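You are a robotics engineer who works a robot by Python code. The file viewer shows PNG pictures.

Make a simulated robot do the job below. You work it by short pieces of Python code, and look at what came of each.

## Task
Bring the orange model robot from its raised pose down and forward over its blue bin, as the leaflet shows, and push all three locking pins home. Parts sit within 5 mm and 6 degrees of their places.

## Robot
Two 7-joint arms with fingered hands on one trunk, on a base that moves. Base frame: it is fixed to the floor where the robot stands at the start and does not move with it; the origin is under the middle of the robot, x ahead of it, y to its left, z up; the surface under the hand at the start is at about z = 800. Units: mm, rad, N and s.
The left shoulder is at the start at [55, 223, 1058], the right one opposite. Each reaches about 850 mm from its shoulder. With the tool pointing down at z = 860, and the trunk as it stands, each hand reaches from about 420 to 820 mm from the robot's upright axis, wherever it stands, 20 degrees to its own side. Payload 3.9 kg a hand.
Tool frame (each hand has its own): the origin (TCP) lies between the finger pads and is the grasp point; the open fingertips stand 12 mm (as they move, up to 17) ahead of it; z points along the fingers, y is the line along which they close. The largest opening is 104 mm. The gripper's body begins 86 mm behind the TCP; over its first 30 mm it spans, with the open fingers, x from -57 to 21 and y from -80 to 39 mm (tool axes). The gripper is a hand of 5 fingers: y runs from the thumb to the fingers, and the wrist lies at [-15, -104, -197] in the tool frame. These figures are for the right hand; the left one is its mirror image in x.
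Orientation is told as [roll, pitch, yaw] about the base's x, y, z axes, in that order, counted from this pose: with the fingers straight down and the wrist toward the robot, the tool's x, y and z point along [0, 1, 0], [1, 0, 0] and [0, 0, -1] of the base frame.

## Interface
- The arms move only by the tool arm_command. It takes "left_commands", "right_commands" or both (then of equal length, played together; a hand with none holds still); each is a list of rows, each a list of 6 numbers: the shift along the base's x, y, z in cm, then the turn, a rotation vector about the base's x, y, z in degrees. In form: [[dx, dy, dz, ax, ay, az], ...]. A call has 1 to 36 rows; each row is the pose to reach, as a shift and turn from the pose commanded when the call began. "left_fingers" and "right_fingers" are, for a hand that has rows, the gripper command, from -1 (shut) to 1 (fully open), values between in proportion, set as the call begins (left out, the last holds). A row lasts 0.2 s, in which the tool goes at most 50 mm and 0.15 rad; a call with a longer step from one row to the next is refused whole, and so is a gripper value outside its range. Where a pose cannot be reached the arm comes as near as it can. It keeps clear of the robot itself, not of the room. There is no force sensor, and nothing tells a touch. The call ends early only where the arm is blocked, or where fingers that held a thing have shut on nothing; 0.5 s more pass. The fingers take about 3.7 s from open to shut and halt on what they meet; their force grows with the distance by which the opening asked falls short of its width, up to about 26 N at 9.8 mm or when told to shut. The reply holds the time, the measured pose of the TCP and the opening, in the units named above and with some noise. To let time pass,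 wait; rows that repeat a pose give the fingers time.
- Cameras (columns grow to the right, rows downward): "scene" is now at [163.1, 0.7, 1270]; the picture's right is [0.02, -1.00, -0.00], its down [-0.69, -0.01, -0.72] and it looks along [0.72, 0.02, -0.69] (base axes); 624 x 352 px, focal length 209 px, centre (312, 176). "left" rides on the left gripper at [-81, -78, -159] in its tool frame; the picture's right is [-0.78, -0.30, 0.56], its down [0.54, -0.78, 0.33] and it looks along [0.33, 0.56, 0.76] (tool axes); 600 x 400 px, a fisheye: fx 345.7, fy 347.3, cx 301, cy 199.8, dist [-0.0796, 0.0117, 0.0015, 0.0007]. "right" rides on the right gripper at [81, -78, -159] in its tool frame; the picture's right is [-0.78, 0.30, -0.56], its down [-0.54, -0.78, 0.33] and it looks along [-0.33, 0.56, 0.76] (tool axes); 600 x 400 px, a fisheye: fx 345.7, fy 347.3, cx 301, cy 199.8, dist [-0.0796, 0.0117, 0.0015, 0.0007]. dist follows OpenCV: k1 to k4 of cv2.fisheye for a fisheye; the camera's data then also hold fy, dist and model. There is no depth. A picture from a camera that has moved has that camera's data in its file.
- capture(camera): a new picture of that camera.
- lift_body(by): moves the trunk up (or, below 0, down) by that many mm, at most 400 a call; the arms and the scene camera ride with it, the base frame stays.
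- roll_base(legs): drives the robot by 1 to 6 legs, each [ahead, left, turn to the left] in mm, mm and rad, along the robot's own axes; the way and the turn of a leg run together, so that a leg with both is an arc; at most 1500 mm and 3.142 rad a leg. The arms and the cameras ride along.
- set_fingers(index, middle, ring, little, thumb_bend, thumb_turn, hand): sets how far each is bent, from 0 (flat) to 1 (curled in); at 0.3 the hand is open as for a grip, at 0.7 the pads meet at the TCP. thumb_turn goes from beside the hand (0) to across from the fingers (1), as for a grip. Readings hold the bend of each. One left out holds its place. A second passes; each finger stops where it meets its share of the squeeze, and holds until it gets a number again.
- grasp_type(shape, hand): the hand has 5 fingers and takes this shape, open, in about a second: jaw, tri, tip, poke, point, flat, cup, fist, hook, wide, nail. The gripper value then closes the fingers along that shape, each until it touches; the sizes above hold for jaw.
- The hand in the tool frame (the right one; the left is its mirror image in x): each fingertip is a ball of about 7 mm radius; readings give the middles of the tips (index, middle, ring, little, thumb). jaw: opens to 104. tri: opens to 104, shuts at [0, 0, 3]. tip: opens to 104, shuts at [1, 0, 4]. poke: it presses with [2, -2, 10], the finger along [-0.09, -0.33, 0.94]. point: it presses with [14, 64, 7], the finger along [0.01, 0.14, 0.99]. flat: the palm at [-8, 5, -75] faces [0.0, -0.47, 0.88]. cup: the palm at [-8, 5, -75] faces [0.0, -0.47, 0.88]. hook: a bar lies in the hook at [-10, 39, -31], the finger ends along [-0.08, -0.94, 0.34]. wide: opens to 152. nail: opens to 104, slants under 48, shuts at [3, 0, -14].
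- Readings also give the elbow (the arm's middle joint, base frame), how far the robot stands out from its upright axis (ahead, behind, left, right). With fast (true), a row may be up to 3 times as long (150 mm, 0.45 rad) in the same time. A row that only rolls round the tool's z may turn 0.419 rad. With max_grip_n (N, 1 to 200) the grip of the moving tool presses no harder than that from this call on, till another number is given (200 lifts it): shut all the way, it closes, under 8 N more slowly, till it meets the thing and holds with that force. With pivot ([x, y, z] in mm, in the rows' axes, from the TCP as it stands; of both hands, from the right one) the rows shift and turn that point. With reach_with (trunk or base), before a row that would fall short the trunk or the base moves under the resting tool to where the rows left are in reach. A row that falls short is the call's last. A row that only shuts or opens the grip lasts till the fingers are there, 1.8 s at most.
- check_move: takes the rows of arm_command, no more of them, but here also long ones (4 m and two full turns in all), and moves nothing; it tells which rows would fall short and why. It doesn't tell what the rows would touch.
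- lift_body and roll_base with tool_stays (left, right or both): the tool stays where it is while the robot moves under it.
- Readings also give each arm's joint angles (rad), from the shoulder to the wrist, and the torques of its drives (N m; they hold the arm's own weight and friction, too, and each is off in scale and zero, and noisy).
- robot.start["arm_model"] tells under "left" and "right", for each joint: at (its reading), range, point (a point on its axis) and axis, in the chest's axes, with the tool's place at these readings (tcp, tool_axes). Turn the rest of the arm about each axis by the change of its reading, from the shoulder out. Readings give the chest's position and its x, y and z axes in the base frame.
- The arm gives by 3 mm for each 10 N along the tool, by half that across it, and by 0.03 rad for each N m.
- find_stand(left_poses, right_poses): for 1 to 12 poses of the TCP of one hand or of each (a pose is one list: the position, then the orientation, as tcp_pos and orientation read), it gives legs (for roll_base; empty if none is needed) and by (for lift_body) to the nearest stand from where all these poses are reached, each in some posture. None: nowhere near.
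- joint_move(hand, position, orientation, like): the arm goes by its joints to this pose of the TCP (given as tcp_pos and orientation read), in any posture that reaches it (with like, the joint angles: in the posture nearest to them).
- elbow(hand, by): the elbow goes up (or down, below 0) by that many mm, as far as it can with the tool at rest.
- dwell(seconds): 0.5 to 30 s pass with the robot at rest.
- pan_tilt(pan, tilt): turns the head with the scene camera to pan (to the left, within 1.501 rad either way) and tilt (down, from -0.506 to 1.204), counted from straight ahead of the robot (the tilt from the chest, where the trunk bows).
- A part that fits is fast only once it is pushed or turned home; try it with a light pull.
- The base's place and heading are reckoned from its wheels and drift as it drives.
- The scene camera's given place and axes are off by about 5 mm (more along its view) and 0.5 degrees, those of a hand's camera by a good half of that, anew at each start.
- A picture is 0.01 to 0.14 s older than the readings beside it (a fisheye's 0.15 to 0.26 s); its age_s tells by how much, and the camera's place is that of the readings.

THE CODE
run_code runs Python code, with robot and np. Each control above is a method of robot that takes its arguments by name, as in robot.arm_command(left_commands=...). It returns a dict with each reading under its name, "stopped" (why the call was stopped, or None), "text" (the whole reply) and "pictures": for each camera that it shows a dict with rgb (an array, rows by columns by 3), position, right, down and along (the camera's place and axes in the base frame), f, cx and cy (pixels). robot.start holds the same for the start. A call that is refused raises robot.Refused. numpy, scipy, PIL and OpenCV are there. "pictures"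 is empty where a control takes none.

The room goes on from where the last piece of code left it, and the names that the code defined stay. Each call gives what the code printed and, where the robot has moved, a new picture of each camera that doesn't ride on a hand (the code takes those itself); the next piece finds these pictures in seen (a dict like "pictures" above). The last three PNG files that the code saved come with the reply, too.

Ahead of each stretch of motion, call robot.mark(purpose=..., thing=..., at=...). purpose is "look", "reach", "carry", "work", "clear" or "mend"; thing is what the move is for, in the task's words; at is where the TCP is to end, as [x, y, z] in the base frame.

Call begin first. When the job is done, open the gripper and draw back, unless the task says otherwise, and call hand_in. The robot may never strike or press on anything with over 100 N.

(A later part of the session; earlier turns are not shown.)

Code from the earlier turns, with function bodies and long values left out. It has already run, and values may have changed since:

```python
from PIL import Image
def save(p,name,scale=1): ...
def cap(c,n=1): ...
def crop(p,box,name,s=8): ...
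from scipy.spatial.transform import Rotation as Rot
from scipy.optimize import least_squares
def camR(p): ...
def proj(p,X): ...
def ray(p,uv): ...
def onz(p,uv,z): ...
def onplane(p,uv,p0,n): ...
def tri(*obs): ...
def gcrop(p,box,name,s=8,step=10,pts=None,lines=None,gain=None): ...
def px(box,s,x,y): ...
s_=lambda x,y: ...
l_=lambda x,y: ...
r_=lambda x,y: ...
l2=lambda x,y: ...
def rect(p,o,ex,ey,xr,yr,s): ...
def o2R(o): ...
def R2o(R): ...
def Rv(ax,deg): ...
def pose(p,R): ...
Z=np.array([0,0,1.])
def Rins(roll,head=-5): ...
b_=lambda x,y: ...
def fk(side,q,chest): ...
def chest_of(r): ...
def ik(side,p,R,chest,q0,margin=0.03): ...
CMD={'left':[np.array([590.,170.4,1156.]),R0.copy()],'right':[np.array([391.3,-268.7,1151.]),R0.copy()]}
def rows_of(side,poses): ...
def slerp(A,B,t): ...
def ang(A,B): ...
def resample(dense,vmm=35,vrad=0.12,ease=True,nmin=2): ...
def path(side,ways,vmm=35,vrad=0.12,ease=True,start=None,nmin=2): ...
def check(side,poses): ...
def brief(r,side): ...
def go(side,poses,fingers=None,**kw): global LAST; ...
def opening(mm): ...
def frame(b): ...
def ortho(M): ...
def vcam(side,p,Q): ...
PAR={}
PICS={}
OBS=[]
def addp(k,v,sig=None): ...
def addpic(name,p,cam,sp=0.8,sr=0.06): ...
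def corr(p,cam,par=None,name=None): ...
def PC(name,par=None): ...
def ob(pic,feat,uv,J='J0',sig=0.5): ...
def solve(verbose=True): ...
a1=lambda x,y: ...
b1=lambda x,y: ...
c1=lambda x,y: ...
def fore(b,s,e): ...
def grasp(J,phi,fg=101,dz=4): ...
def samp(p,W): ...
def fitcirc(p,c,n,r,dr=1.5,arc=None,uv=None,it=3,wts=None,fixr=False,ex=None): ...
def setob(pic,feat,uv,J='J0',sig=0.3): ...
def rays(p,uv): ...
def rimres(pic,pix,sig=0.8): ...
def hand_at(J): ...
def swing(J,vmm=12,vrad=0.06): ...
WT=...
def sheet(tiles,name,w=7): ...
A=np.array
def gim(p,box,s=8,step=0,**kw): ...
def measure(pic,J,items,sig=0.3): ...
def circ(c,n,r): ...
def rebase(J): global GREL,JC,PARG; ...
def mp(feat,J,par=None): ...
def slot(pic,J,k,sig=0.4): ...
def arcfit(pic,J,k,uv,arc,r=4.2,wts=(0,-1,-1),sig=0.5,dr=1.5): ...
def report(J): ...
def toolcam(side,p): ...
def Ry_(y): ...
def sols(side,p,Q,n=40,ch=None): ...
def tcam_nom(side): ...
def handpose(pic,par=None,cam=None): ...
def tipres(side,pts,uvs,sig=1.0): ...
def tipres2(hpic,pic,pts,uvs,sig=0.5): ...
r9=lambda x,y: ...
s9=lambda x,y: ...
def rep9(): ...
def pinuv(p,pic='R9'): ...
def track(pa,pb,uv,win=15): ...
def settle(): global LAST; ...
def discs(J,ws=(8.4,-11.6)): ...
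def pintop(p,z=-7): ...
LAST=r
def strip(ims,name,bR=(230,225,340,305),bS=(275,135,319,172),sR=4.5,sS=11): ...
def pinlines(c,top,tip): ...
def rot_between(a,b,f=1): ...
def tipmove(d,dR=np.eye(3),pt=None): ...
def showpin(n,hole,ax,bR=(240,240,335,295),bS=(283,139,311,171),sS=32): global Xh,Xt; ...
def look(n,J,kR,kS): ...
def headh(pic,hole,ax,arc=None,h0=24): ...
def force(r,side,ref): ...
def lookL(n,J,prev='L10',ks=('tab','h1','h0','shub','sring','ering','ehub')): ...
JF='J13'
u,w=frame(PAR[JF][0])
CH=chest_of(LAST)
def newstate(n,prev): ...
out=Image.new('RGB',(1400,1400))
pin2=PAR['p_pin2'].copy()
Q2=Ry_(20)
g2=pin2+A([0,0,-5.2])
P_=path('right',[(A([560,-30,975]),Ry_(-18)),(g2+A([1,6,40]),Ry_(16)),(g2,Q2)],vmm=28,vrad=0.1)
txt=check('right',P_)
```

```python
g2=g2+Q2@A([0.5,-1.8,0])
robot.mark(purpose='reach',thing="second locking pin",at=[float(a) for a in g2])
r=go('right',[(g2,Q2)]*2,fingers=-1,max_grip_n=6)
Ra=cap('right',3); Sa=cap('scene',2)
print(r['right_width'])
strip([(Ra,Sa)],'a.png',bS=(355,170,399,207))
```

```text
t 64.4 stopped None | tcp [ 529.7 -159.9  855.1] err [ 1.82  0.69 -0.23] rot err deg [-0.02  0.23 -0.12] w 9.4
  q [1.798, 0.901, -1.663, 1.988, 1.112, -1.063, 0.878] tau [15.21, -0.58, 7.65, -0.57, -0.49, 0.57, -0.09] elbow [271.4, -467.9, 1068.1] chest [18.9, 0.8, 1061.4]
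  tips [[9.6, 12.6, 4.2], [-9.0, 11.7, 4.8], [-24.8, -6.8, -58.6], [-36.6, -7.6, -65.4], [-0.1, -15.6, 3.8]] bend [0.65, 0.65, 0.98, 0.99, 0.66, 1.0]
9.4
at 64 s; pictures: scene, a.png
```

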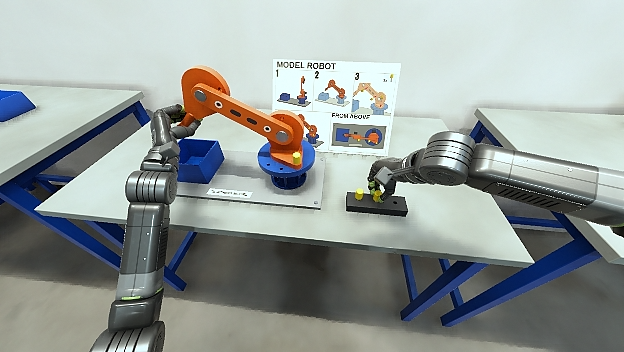

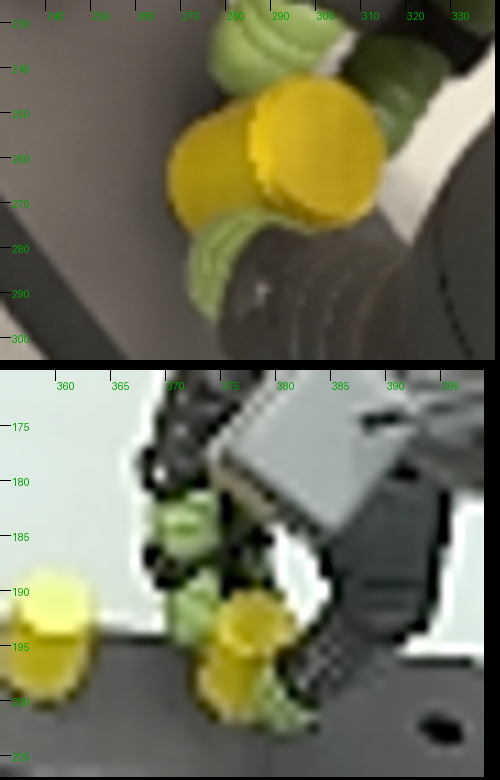

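```python
JF='J23'; u,w=frame(PAR[JF][0]); QS=Rins(-75,PAR[JF][0]-90)
sh=mp('sring',(PAR[JF][0],60.1,50)); preS=sh+w*64
P_=path('right',[(g2+Z*20,Q2),(g2+Z*42,Q2),(A([515,-60,955]),slerp(Q2,QS,0.45)),(A([522,95,995]),slerp(Q2,QS,0.9)),(preS,QS)],vmm=22,vrad=0.11)
txt=check('right',P_+[(sh+w*12,QS)]); print(len(P_),txt)
for p,Q in P_: print(p.round(),(p+Q@[0,0,51]).round(),vcam('right',p,Q)['position'].round())
```

```text
21 every row is in reach
right fingertips at the last pose, as now bent (base frame): [[602.0, 143.0, 995.0], [602.0, 137.0, 1011.0], [536.0, 120.0, 1023.0], [530.0, 117.0, 1033.0], [599.0, 112.0, 996.0]]
[ 528. -161.  862.] [ 528. -161.  811.] [ 427. -111. 1021.]
[ 528. -161.  877.] [ 528. -161.  826.] [ 427. -111. 1036.]
[ 528. -161.  898.] [ 528. -161.  847.] [ 426. -111. 1056.]
[ 527. -157.  910.] [ 532. -160.  859.] [ 410. -105. 1056.]
[ 525. -148.  920.] [ 535. -153.  870.] [ 394.  -94. 1053.]
[ 523. -135.  928.] [ 537. -142.  879.] [ 379.  -80. 1047.]
[ 520. -119.  935.] [ 538. -127.  888.] [ 364.  -65. 1038.]
[ 518. -101.  941.] [ 540. -111.  896.] [ 352.  -49. 1028.]
[516. -83. 947.] [543. -94. 905.] [ 341.  -34. 1017.]
[515. -65. 953.] [546. -77. 914.] [ 333.  -21. 1005.]
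[515. -47. 960.] [549. -60. 924.] [327.  -9. 994.]
[515. -28. 966.] [553. -40. 934.] [324.   4. 982.]
[516.  -7. 972.] [556. -19. 944.] [323.  17. 971.]
[517.  14. 978.] [560.   2. 953.] [323.  30. 960.]
[517.  34. 983.] [563.  23. 962.] [326.  42. 949.]
[519.  55. 987.] [566.  45. 971.] [330.  54. 939.]
[520.  76. 992.] [569.  67. 980.] [337.  64. 928.]
[522.  97. 995.] [572.  89. 988.] [345.  74. 917.]
[532. 116. 998.] [582. 110. 995.] [361.  84. 909.]
[ 540.  127. 1000.] [591. 122. 999.] [375.  89. 904.]
[ 545.  133. 1000.] [ 596.  128. 1000.] [382.  92. 902.]
at 64 s; pictures: scene
```

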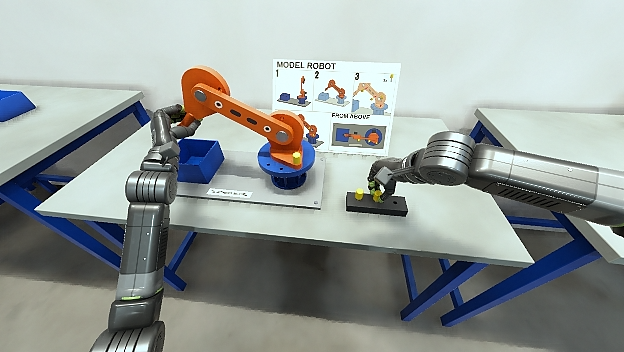

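```python
P_=path('right',[(g2+Z*20,Q2),(g2+Z*42,Q2),(A([505,-60,960]),slerp(Q2,QS,0.45)),(A([515,95,997]),slerp(Q2,QS,0.9)),(preS,QS)],vmm=22,vrad=0.11)
P_=[(g2+Z*3,Q2),(g2+Z*10,Q2),(g2+Z*20,Q2),(g2+Z*31,Q2)]+P_[2:]
robot.mark(purpose='carry',thing="second locking pin",at=[float(a) for a in preS])
r=go('right',P_); r=settle(); brief(r,'right')
R25,S25=cap('right',8),cap('scene',8); addpic('R25',R25,'right',1,.07); addpic('S25',S25,'scene',1,.07); addp('J25',PAR['J23'])
gcrop(PC('R25'),(0,0,600,400),'a.png',2.5,50,pts=[mp(k,JF) for k in('sring','shub','s0','slot1','slot2','ering','ehub','e0')])
gcrop(PC('R25'),(200,200,340,320),'b.png',9,10,gain=.75)
gcrop(PC('S25'),(225,100,305,180),'c.png',14,5,gain=.75)
```

```text
t 70.2 stopped None | tcp [542.8 131.2 999.4] err [-2.   -1.31 -0.91] rot err deg [0.2  0.14 0.26] w 10.8
  q [1.955, 0.065, -1.998, 1.932, -0.213, -1.363, 0.73] tau [16.98, 2.01, 7.86, -0.93, -1.33, -1.04, -0.11] elbow [376.0, -224.2, 1121.0] chest [19.6, 1.0, 1062.6]
  tips [[9.6, 12.6, 4.2], [-8.6, 12.9, 5.4], [-24.7, -5.8, -62.9], [-36.5, -7.2, -68.3], [-0.4, -16.0, 3.1]] bend [0.65, 0.66, 1.0, 1.0, 0.65, 1.0]
t 70.7 stopped None | tcp [542.9 131.1 999.6] err [-1.9  -1.41 -0.71] rot err deg [0.2  0.14 0.26] w 10.8
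  q [1.957, 0.065, -1.998, 1.932, -0.213, -1.363, 0.73] tau [16.55, 1.59, 7.52, -1.12, -1.41, -0.98, -0.06] elbow [377.7, -226.3, 1120.3] chest [19.6, 1.0, 1062.6]
  tips [[9.6, 12.6, 4.2], [-8.6, 12.9, 5.4], [-24.7, -5.8, -62.9], [-36.5, -7.2, -68.3], [-0.4, -16.0, 3.1]] bend [0.65, 0.66, 1.0, 1.0, 0.65, 1.0]
at 71 s; pictures: scene, a.png, b.png, c.png
```

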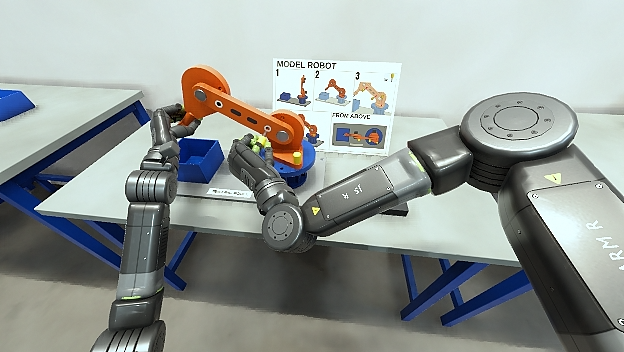

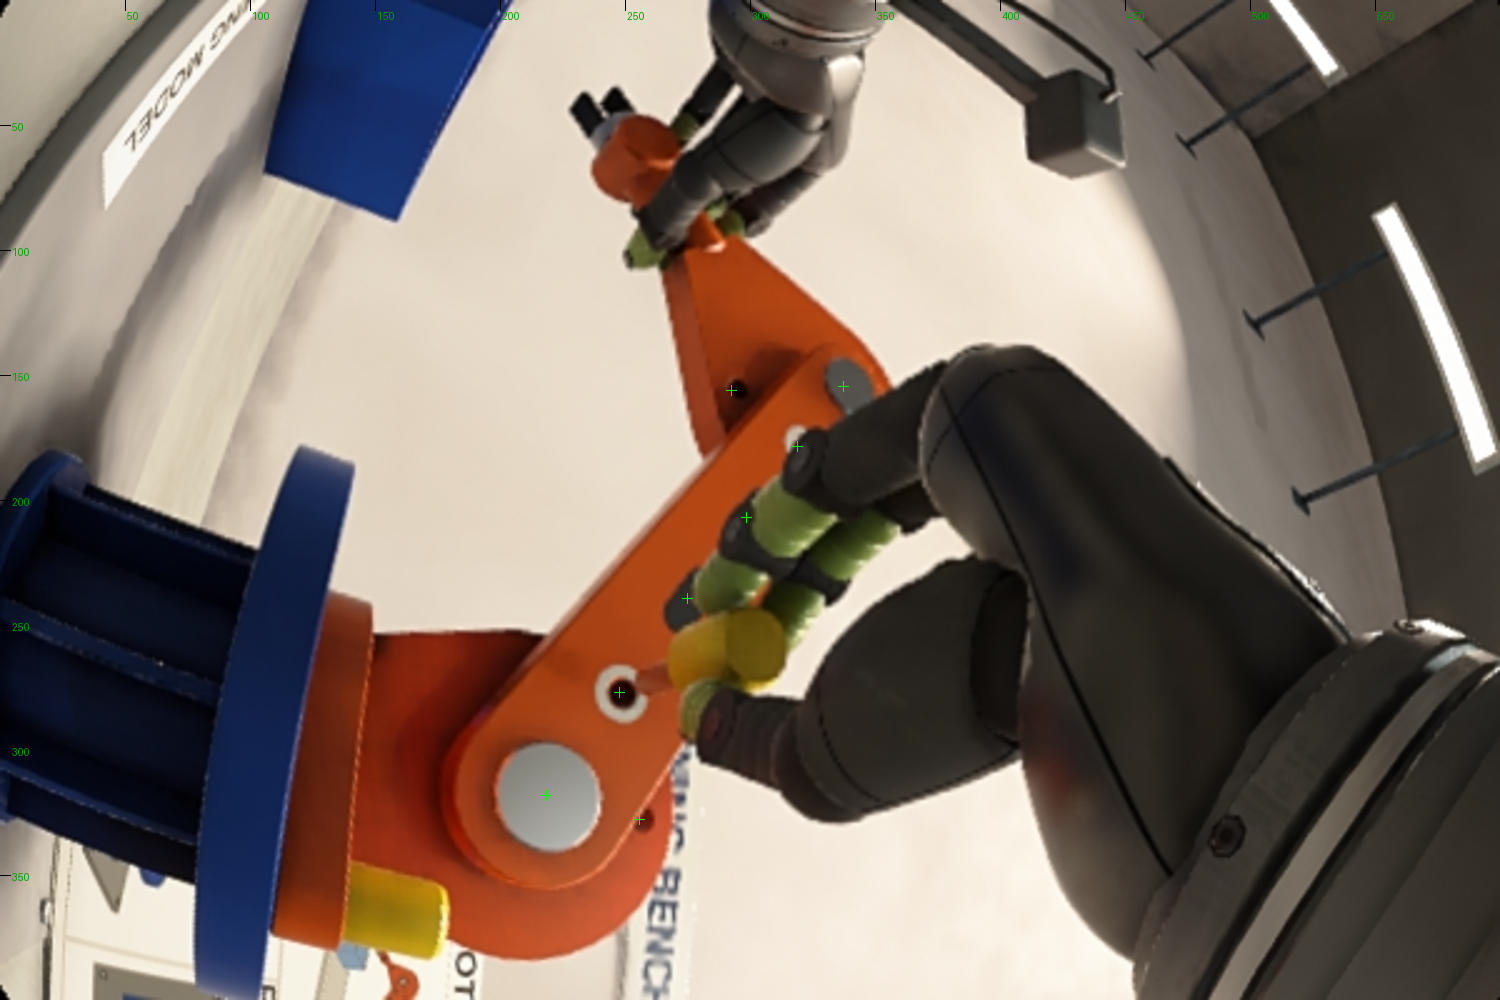

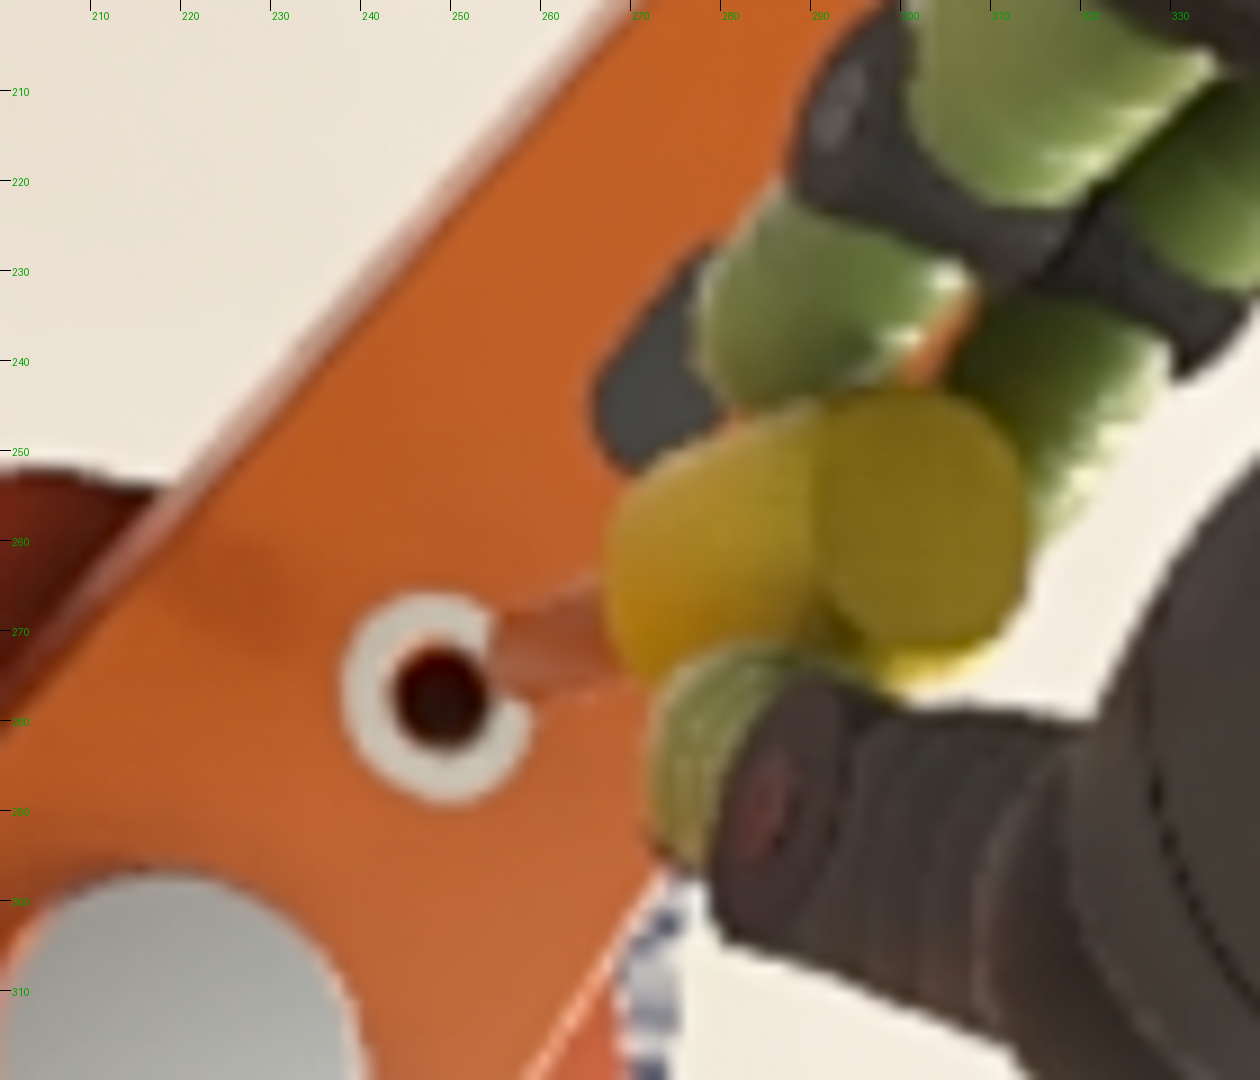

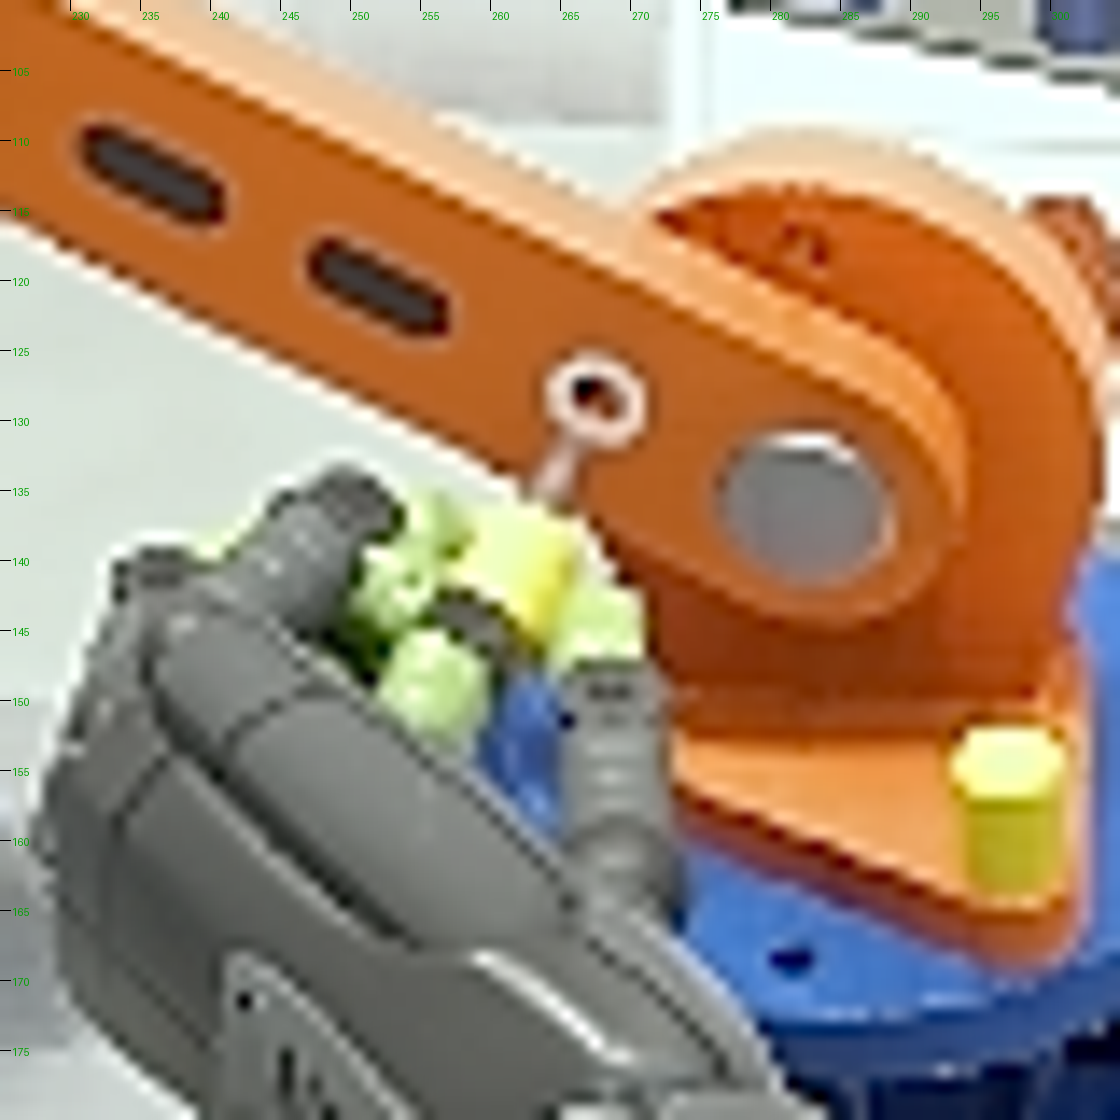

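```python
def ringfit(pic,J,k,uv=None,sig=0.2):
    c=PC(pic); w=frame(PAR[J][0])[1]
    f=fitcirc(c,mp(k,J),w,8.55,dr=1.6,uv=uv,wts=WT[k],it=6); setob(pic,k,f['uv'],J,sig); print(pic,k,f['uv'],round(f['r'],2),round(f['rms'],2)); return f
ringfit('R25','J25','sring',(248.6,277.5))
T=measure('R25','J25',[('shub',A([548,796])/2.5)])
T+=measure('S25','J25',[(k,None) for k in['h1','shub','sring','ering','ehub']],0.3); slot('S25','J25','slot1'); slot('S25','J25','slot2')
lookL('25','J25','L23')
solve(False); report('J25')
hole=mp('tab','J25')
gcrop(PC('R25'),(70,325,200,400),'a.png',11,5,lines=[circ(hole+h*Z,Z,9.9) for h in(0,23)]+[circ(hole-32*Z,Z,4)])
Xt,e=tri((PC('R25'),A([257.8,273])),(PC('S25'),A([266.4,131.6]))); Xh,e2=tri((PC('R25'),A([301.8,259.3])),(PC('S25'),A([260.2,143.8])))
p,Q=handpose('R25'); print(Q.T@(Xt-p),e,Q.T@(Xh-p),e2,'hand-cmd',p-CMD['right'][0])
gcrop(PC('R25'),(230,235,325,295),'b.png',15,5,gain=0.75,lines=pinlines(PC('R25'),Xh,Xt))
gcrop(PC('S25'),(250,120,280,152),'c.png',32,5,gain=0.9,lines=pinlines(PC('S25'),Xh,Xt))
```

```text
R25 sring [248.74 277.44] 8.65 0.2
R25 shub [220.17 319.01] r 15.48 rms 0.29
S25 h1 [281.62 168.58] r 3.8 rms 0.29
S25 shub [282.35 136.31] r 15.92 rms 0.44
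S25 sring [267.67 128.6 ] r 8.65 rms 0.27
S25 ering [218.8  104.06] r 8.67 rms 0.21
S25 ehub [200.5   95.36] r 13.27 rms 0.34
L25 ehub [461.86 141.93] r 13.4 rms 0.16
L25 ering [527.32 213.56] r 8.8 rms 0.04
L25 e0 [452.29 242.32] 4.495952704151934 0.1176985823015497
cost 211.5 dof 592
  big L23 slot2 [-1.26 -0.04]
  big L25 slot2 [-4.99 -0.7 ]
  big L25 cb [-2.72  0.26]
J25 [85.45 61.08 46.55] misalign base [0.63] sh 1.08 el [4.43] | from start 70.71515096709354 60.93587146233028 49.637484464541885
{'tab': [575.2, 56.4, 923.0], 'sring': [608.3, 127.2, 999.9], 'ering': [616.7, 232.1, 1058.0]}
[ 0.04  0.16 51.67] [array([-0.5,  1.5]), array([-0.5,  0. ])] [-1.65  0.31 -1.16] [array([-0.7,  2.1]), array([-0.6,  0.1])] hand-cmd [-1.77 -0.06 -0.4 ]
at 71 s; pictures: a.png, b.png, c.png
```

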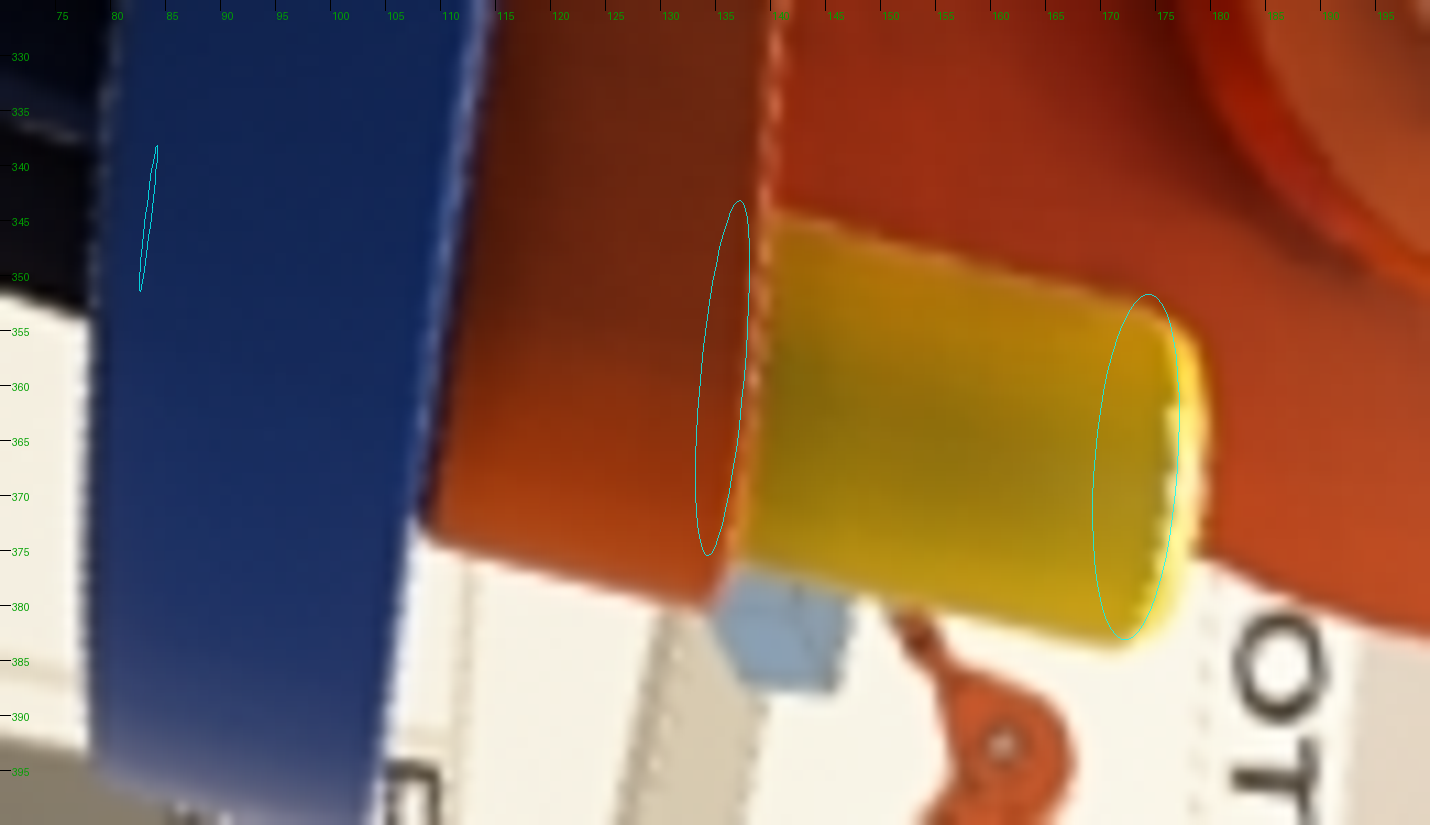

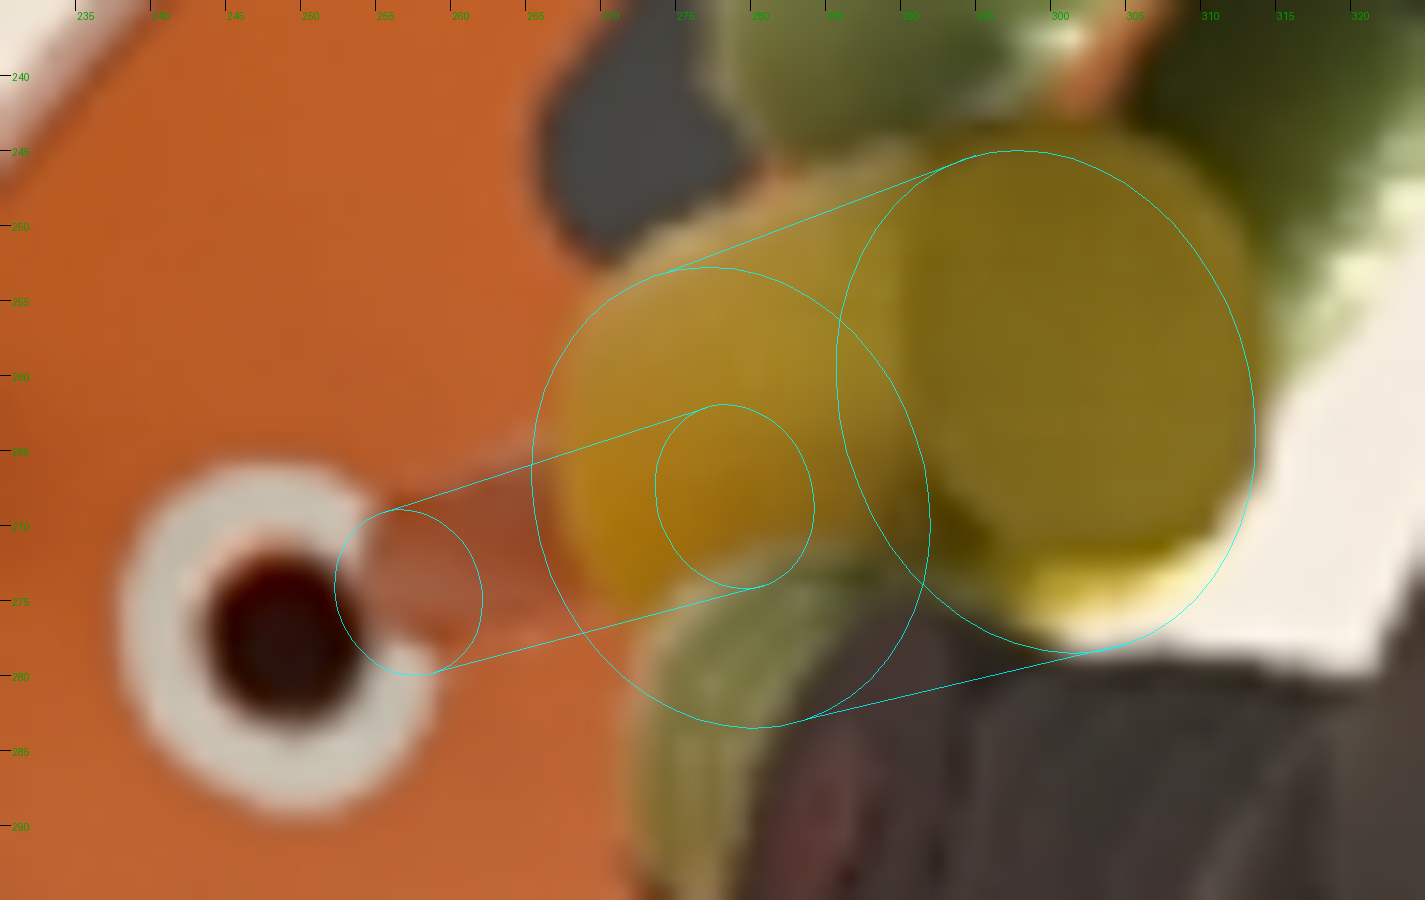

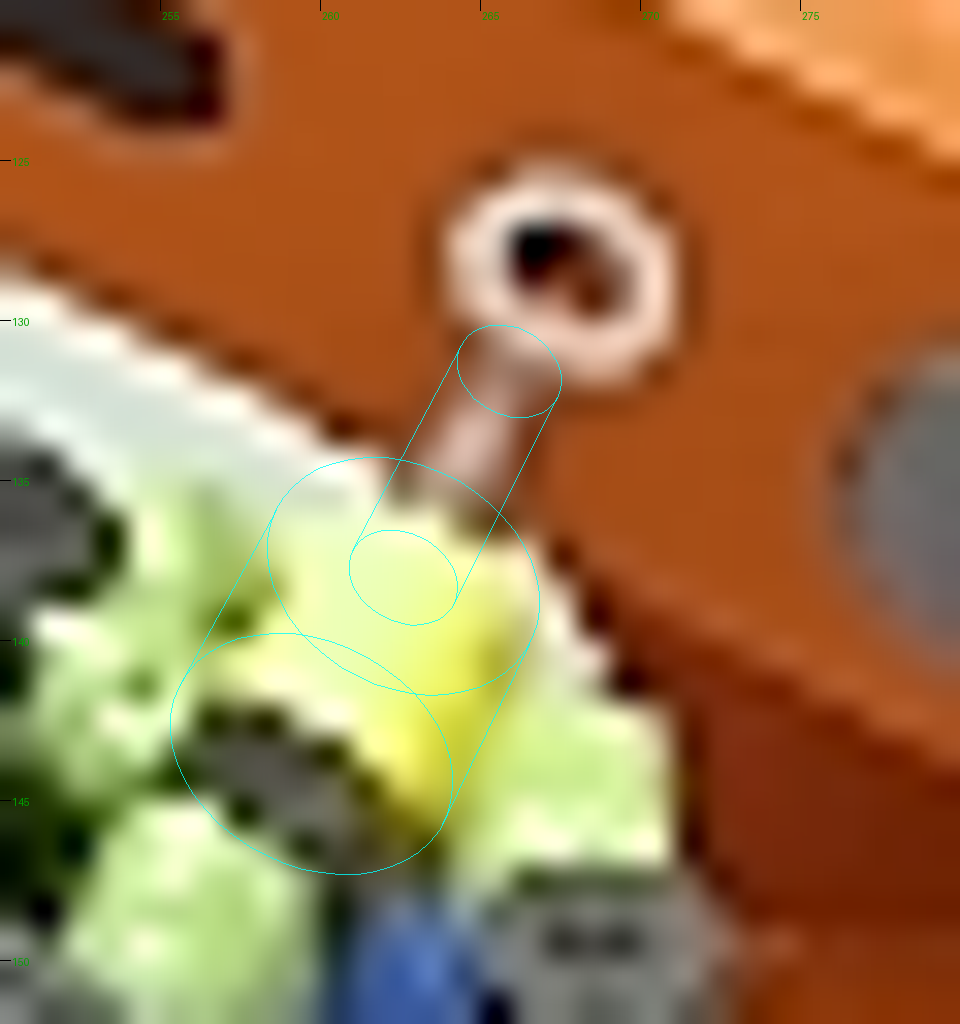

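```python
OBS[:]=[o for o in OBS if not(o[0] in('L25','L23') and o[1]=='slot2')]
solve(False); report('J25'); print(PAR['d_L25'],PAR['d_R25'],PAR['d_S25'],PAR['m_right'])
brief(LAST,'left')
gcrop(PC('L25'),(200,90,600,320),'a.png',3.7,20,gain=.7,pts=[mp(k,'J25') for k in('ehub','ering','e0','cb','slot2','e2')])
PROF=dict(top=[(0,8.5),(1.5,9.95)],head=[(0,8.5),(1.5,9.95),(24.2,9.95)],shaft=[(24.2,3.95),(55,3.95),(56,3.0)])
from scipy.spatial import ConvexHull
def hull(c,top,a,part):
    q=proj(c,np.concatenate([circ(top+a*h,a,r_)[:-1] for h,r_ in PROF[part]])); return ConvexHull(q)
def pinfit(top,a,data,prior=None):
    e1=np.cross(a,[0.3,0.5,0.8]); e1/=np.linalg.norm(e1); e2=np.cross(a,e1)
    def un(x): b=a+x[3]*e1/50+x[4]*e2/50; return top+x[:3],b/np.linalg.norm(b)
    def res(x):
        t,b=un(x); out=[x/8]
        for c,part,pts,sg in data:
            H=hull(c,t,b,part).equations; out.append((A(pts)@H[:,:2].T+H[:,2]).max(1)/sg)
        if prior: out.append(prior(t,b))
        return np.concatenate(out)
    s=least_squares(res,np.zeros(5),diff_step=None,loss='soft_l1'); print('pinfit res',s.fun[5:].round(1)); return un(s.x)
def pinlines(c,top,tip):
    a=(tip-top)/np.linalg.norm(tip-top); out=[]
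    for p0,p1,r_ in [(top+a*1.5,top+a*24.2,9.95),(top+a*24.2,tip-a,3.95)]:
        s=np.cross(a,p0-c['position']); s/=np.linalg.norm(s)
        out+=[circ(p0,a,r_),circ(p1,a,r_),A([p0+s*r_,p1+s*r_]),A([p0-s*r_,p1-s*r_])]
    return out
rr=lambda L:[px((230,235),15,*q) for q in L]; ss=lambda L:[px((250,120),32,*q) for q in L]
cR,cS=PC('R25'),PC('S25')
HP2=rr([(560,450),(575,360),(640,255),(720,205),(830,160),(1040,124),(1180,170),(1262,340),(1262,440),(1215,565),(1090,636),(590,565)]); SP2=rr([(358,580),(368,530),(385,632),(440,648),(520,630),(470,463),(530,443)])
data=[(cR,'head',HP2,0.4),(cR,'shaft',SP2,0.35),(cS,'head',ss([(535,600),(505,690),(480,750),(400,492),(330,520),(480,545)]),0.4),(cS,'shaft',ss([(500,335),(545,372),(432,400),(405,460),(530,450),(505,500)]),0.35)]
p,Q=handpose('R25')
Xh,a_=pinfit(p+Q@[0,0,-5.5],Q[:,2],data,lambda t,b:(Q.T@(t+9*b-p)-[0.3,0,3.5])/A([1.2,1,1.2])); Xt=Xh+56*a_
tipT,topT=Q.T@(Xt-p),Q.T@(Xh-p); print(tipT,topT,'tip-hole',Xt-mp('sring','J25'))
gcrop(PC('R25'),(230,235,325,295),'b.png',15,5,gain=0.75,lines=pinlines(PC('R25'),Xh,Xt))
gcrop(PC('S25'),(250,120,280,152),'c.png',32,5,gain=0.9,lines=pinlines(PC('S25'),Xh,Xt)+[circ(mp('sring','J25'),w,8.6)])
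```

```text
cost 141.6 dof 588
J25 [85.92 61.04 46.74] misalign base [0.96] sh 1.04 el [4.24] | from start 71.0695440274192 60.851567449317805 49.44863154459112
{'tab': [575.5, 56.2, 923.0], 'sring': [608.2, 127.3, 1000.0], 'ering': [615.7, 232.2, 1058.2]}
[-1.22  0.13  0.45  0.    0.02 -0.  ] [-0.13 -0.13 -0.07  0.   -0.   -0.01] [ 0.06 -0.11 -0.05 -0.   -0.   -0.  ] [-0.32  0.2  -5.1   0.07  0.   -0.12]
t 70.7 stopped None | tcp [ 664.7  328.8 1001.7] err [ 1.7   2.6  -2.47] rot err deg [-0.32  0.15  0.01] w 10.5
  q [0.572, 0.347, 0.08, 1.831, 0.059, -0.44, 1.119] tau [12.66, 6.88, 4.59, 8.0, -0.41, 1.67, 0.33] elbow [195.5, 336.8, 781.7] chest [19.6, 1.0, 1062.6]
  tips [[-8.0, 7.0, 3.8], [10.1, 5.6, 0.6], [26.2, 14.5, -1.2], [41.9, 22.9, -12.2], [-0.1, -10.9, 1.3]] bend [0.71, 0.71, 0.65, 0.6, 0.65, 1.0]
pinfit res [-1.7 -1.9  0.4  2.6  2.6 -2.3  0.6 -1.3 -1.7  0.1  1.5 -1.5  0.2 -1.1  0.6 -0.5 -0.1  0.3  0.1  1.5 -0.4 -0.4  1.  -1.5  0.4  0.3  0.4 -0.8 -0.8  0.7  0.5
 -0.   0.2  0.3]
[ 0.12  1.16 50.87] [ 0.27  0.03 -5.12] tip-hole [-14.48   2.33   0.27]
at 71 s; pictures: a.png, b.png, c.png
```

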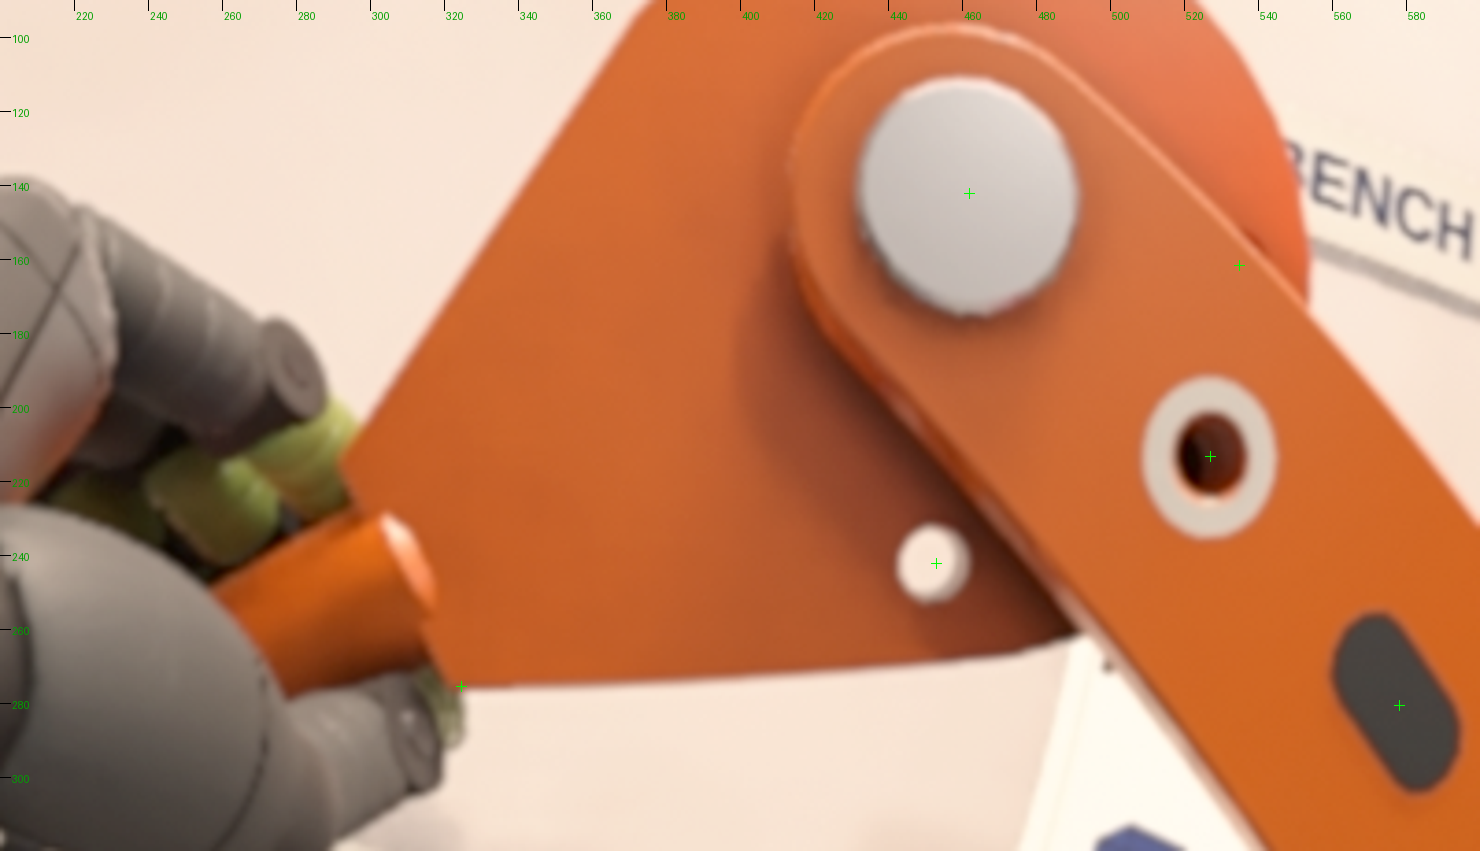

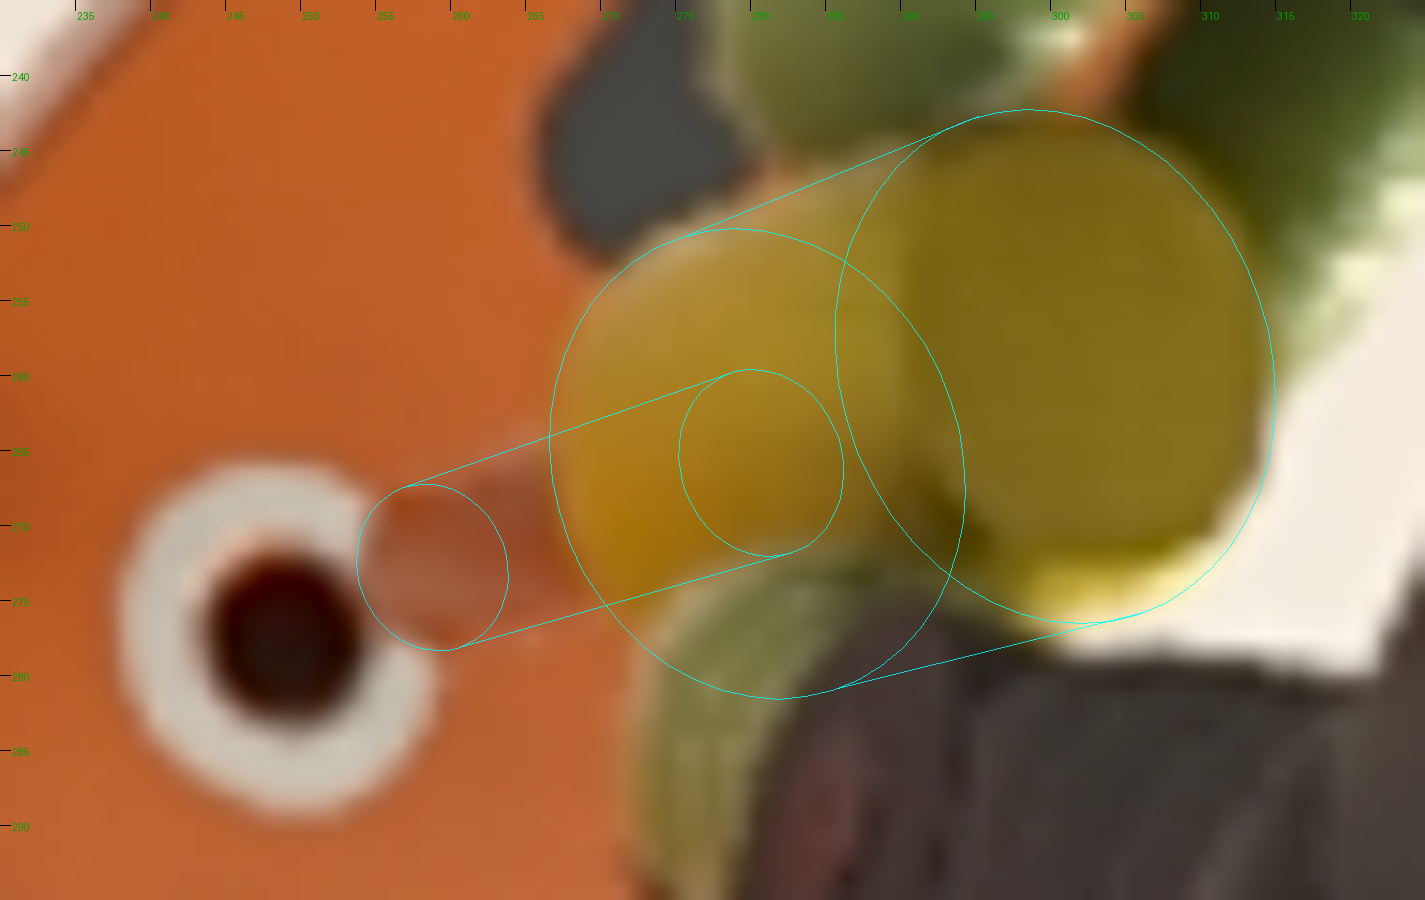

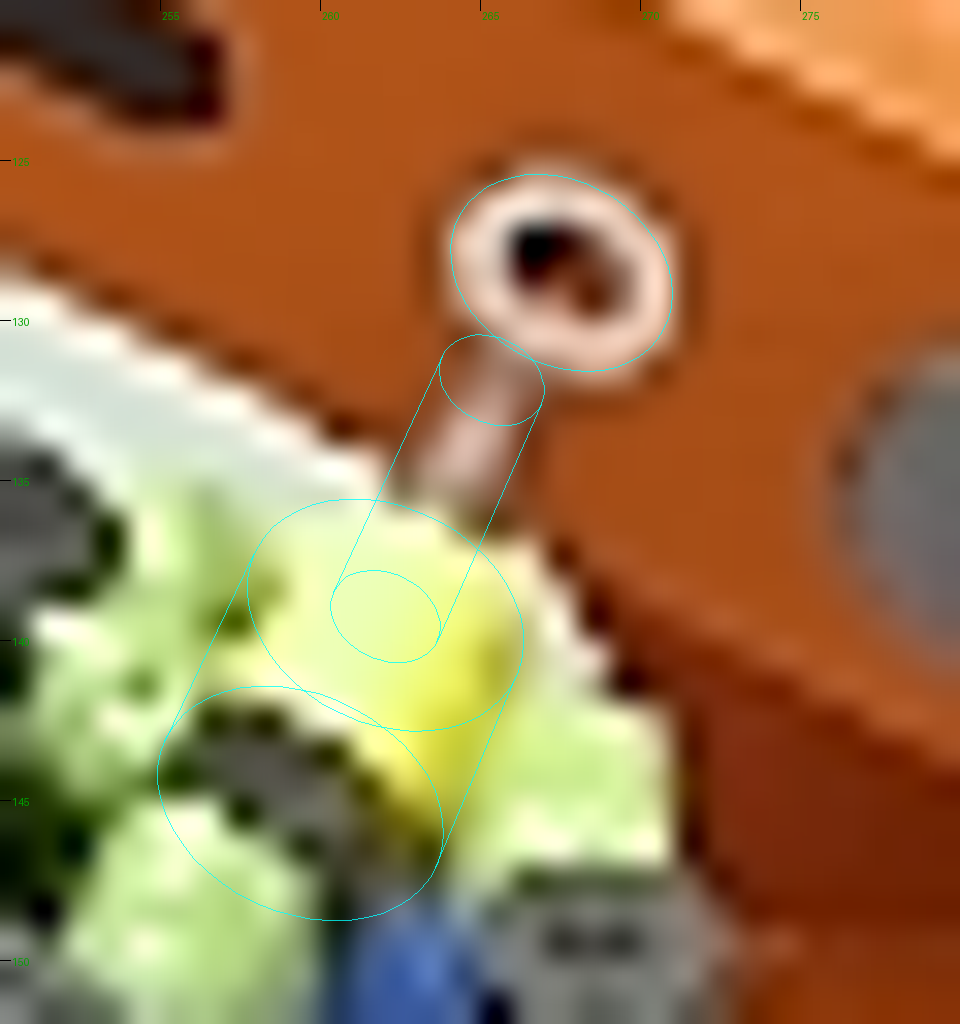

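```python
E,Q=fore(*PAR['J25']); p,H=handpose('L25'); f0=(Q.T@(p-E))[0]; print('tube in tool',H.T@(E+Q[:,0]*f0-p),f0)
E,Q=fore(85.1,*PAR['J25'][1:]); want=E+Q[:,0]*100+H[:,2]*1.0; d=want-p; print(d)
tgt=(CMD['left'][0]+d,CMD['left'][1])
robot.mark(purpose='mend',thing="orange model robot's forearm",at=[float(a) for a in tgt[0]])
r=go('left',[tuple(CMD['left'])]*1+path('left',[tgt],vmm=3),fingers=opening(28),max_grip_n=10); r=settle(); brief(r,'left')
L26=cap('left',6); addpic('L26',L26,'left',1,.07); addp('J26',PAR['J25'])
S26=cap('scene',6); addpic('S26',S26,'scene',1,.07)
gcrop(PC('L26'),(200,90,600,340),'a.png',3.7,20,gain=.7,pts=[mp(k,'J25') for k in('ehub','ering','e0','cb','slot2','e2')])
R26=cap('right',6); addpic('R26',R26,'right',1,.07); gcrop(PC('R26'),(210,10,370,180),'b.png',6,20,gain=.7)
```

```text
tube in tool [ -1.08   0.41 -14.71] 98.87867533811722
[-9.03  4.92  2.6 ]
t 73.8 stopped None | tcp [ 654.4  332.4 1005.2] err [ 0.43  1.27 -1.57] rot err deg [-0.11  0.18  0.06] w 29.2
  q [0.553, 0.368, 0.091, 1.868, 0.077, -0.463, 1.121] tau [12.62, 7.2, 3.46, 5.87, -0.49, 1.1, 0.36] elbow [191.9, 341.7, 779.6] chest [18.8, 2.7, 1063.0]
  tips [[-5.5, 20.5, 3.9], [10.7, 21.7, 4.9], [26.9, 22.1, -0.5], [42.9, 23.7, -12.3], [0.3, -21.9, 3.1]] bend [0.59, 0.59, 0.59, 0.59, 0.59, 1.0]
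t 74.3 stopped None | tcp [ 654.4  332.3 1005.4] err [ 0.43  1.17 -1.37] rot err deg [-0.2   0.13 -0.13] w 29.2
  q [0.553, 0.368, 0.091, 1.868, 0.077, -0.463, 1.121] tau [11.78, 6.5, 3.51, 5.6, -0.4, 1.21, 0.32] elbow [191.9, 341.7, 779.6] chest [18.7, 2.7, 1063.0]
  tips [[-5.5, 20.5, 3.9], [10.7, 21.7, 4.9], [26.9, 22.1, -0.5], [42.9, 23.7, -12.3], [0.3, -21.9, 3.1]] bend [0.59, 0.59, 0.59, 0.59, 0.59, 1.0]
at 74 s; pictures: scene, a.png, b.png
```

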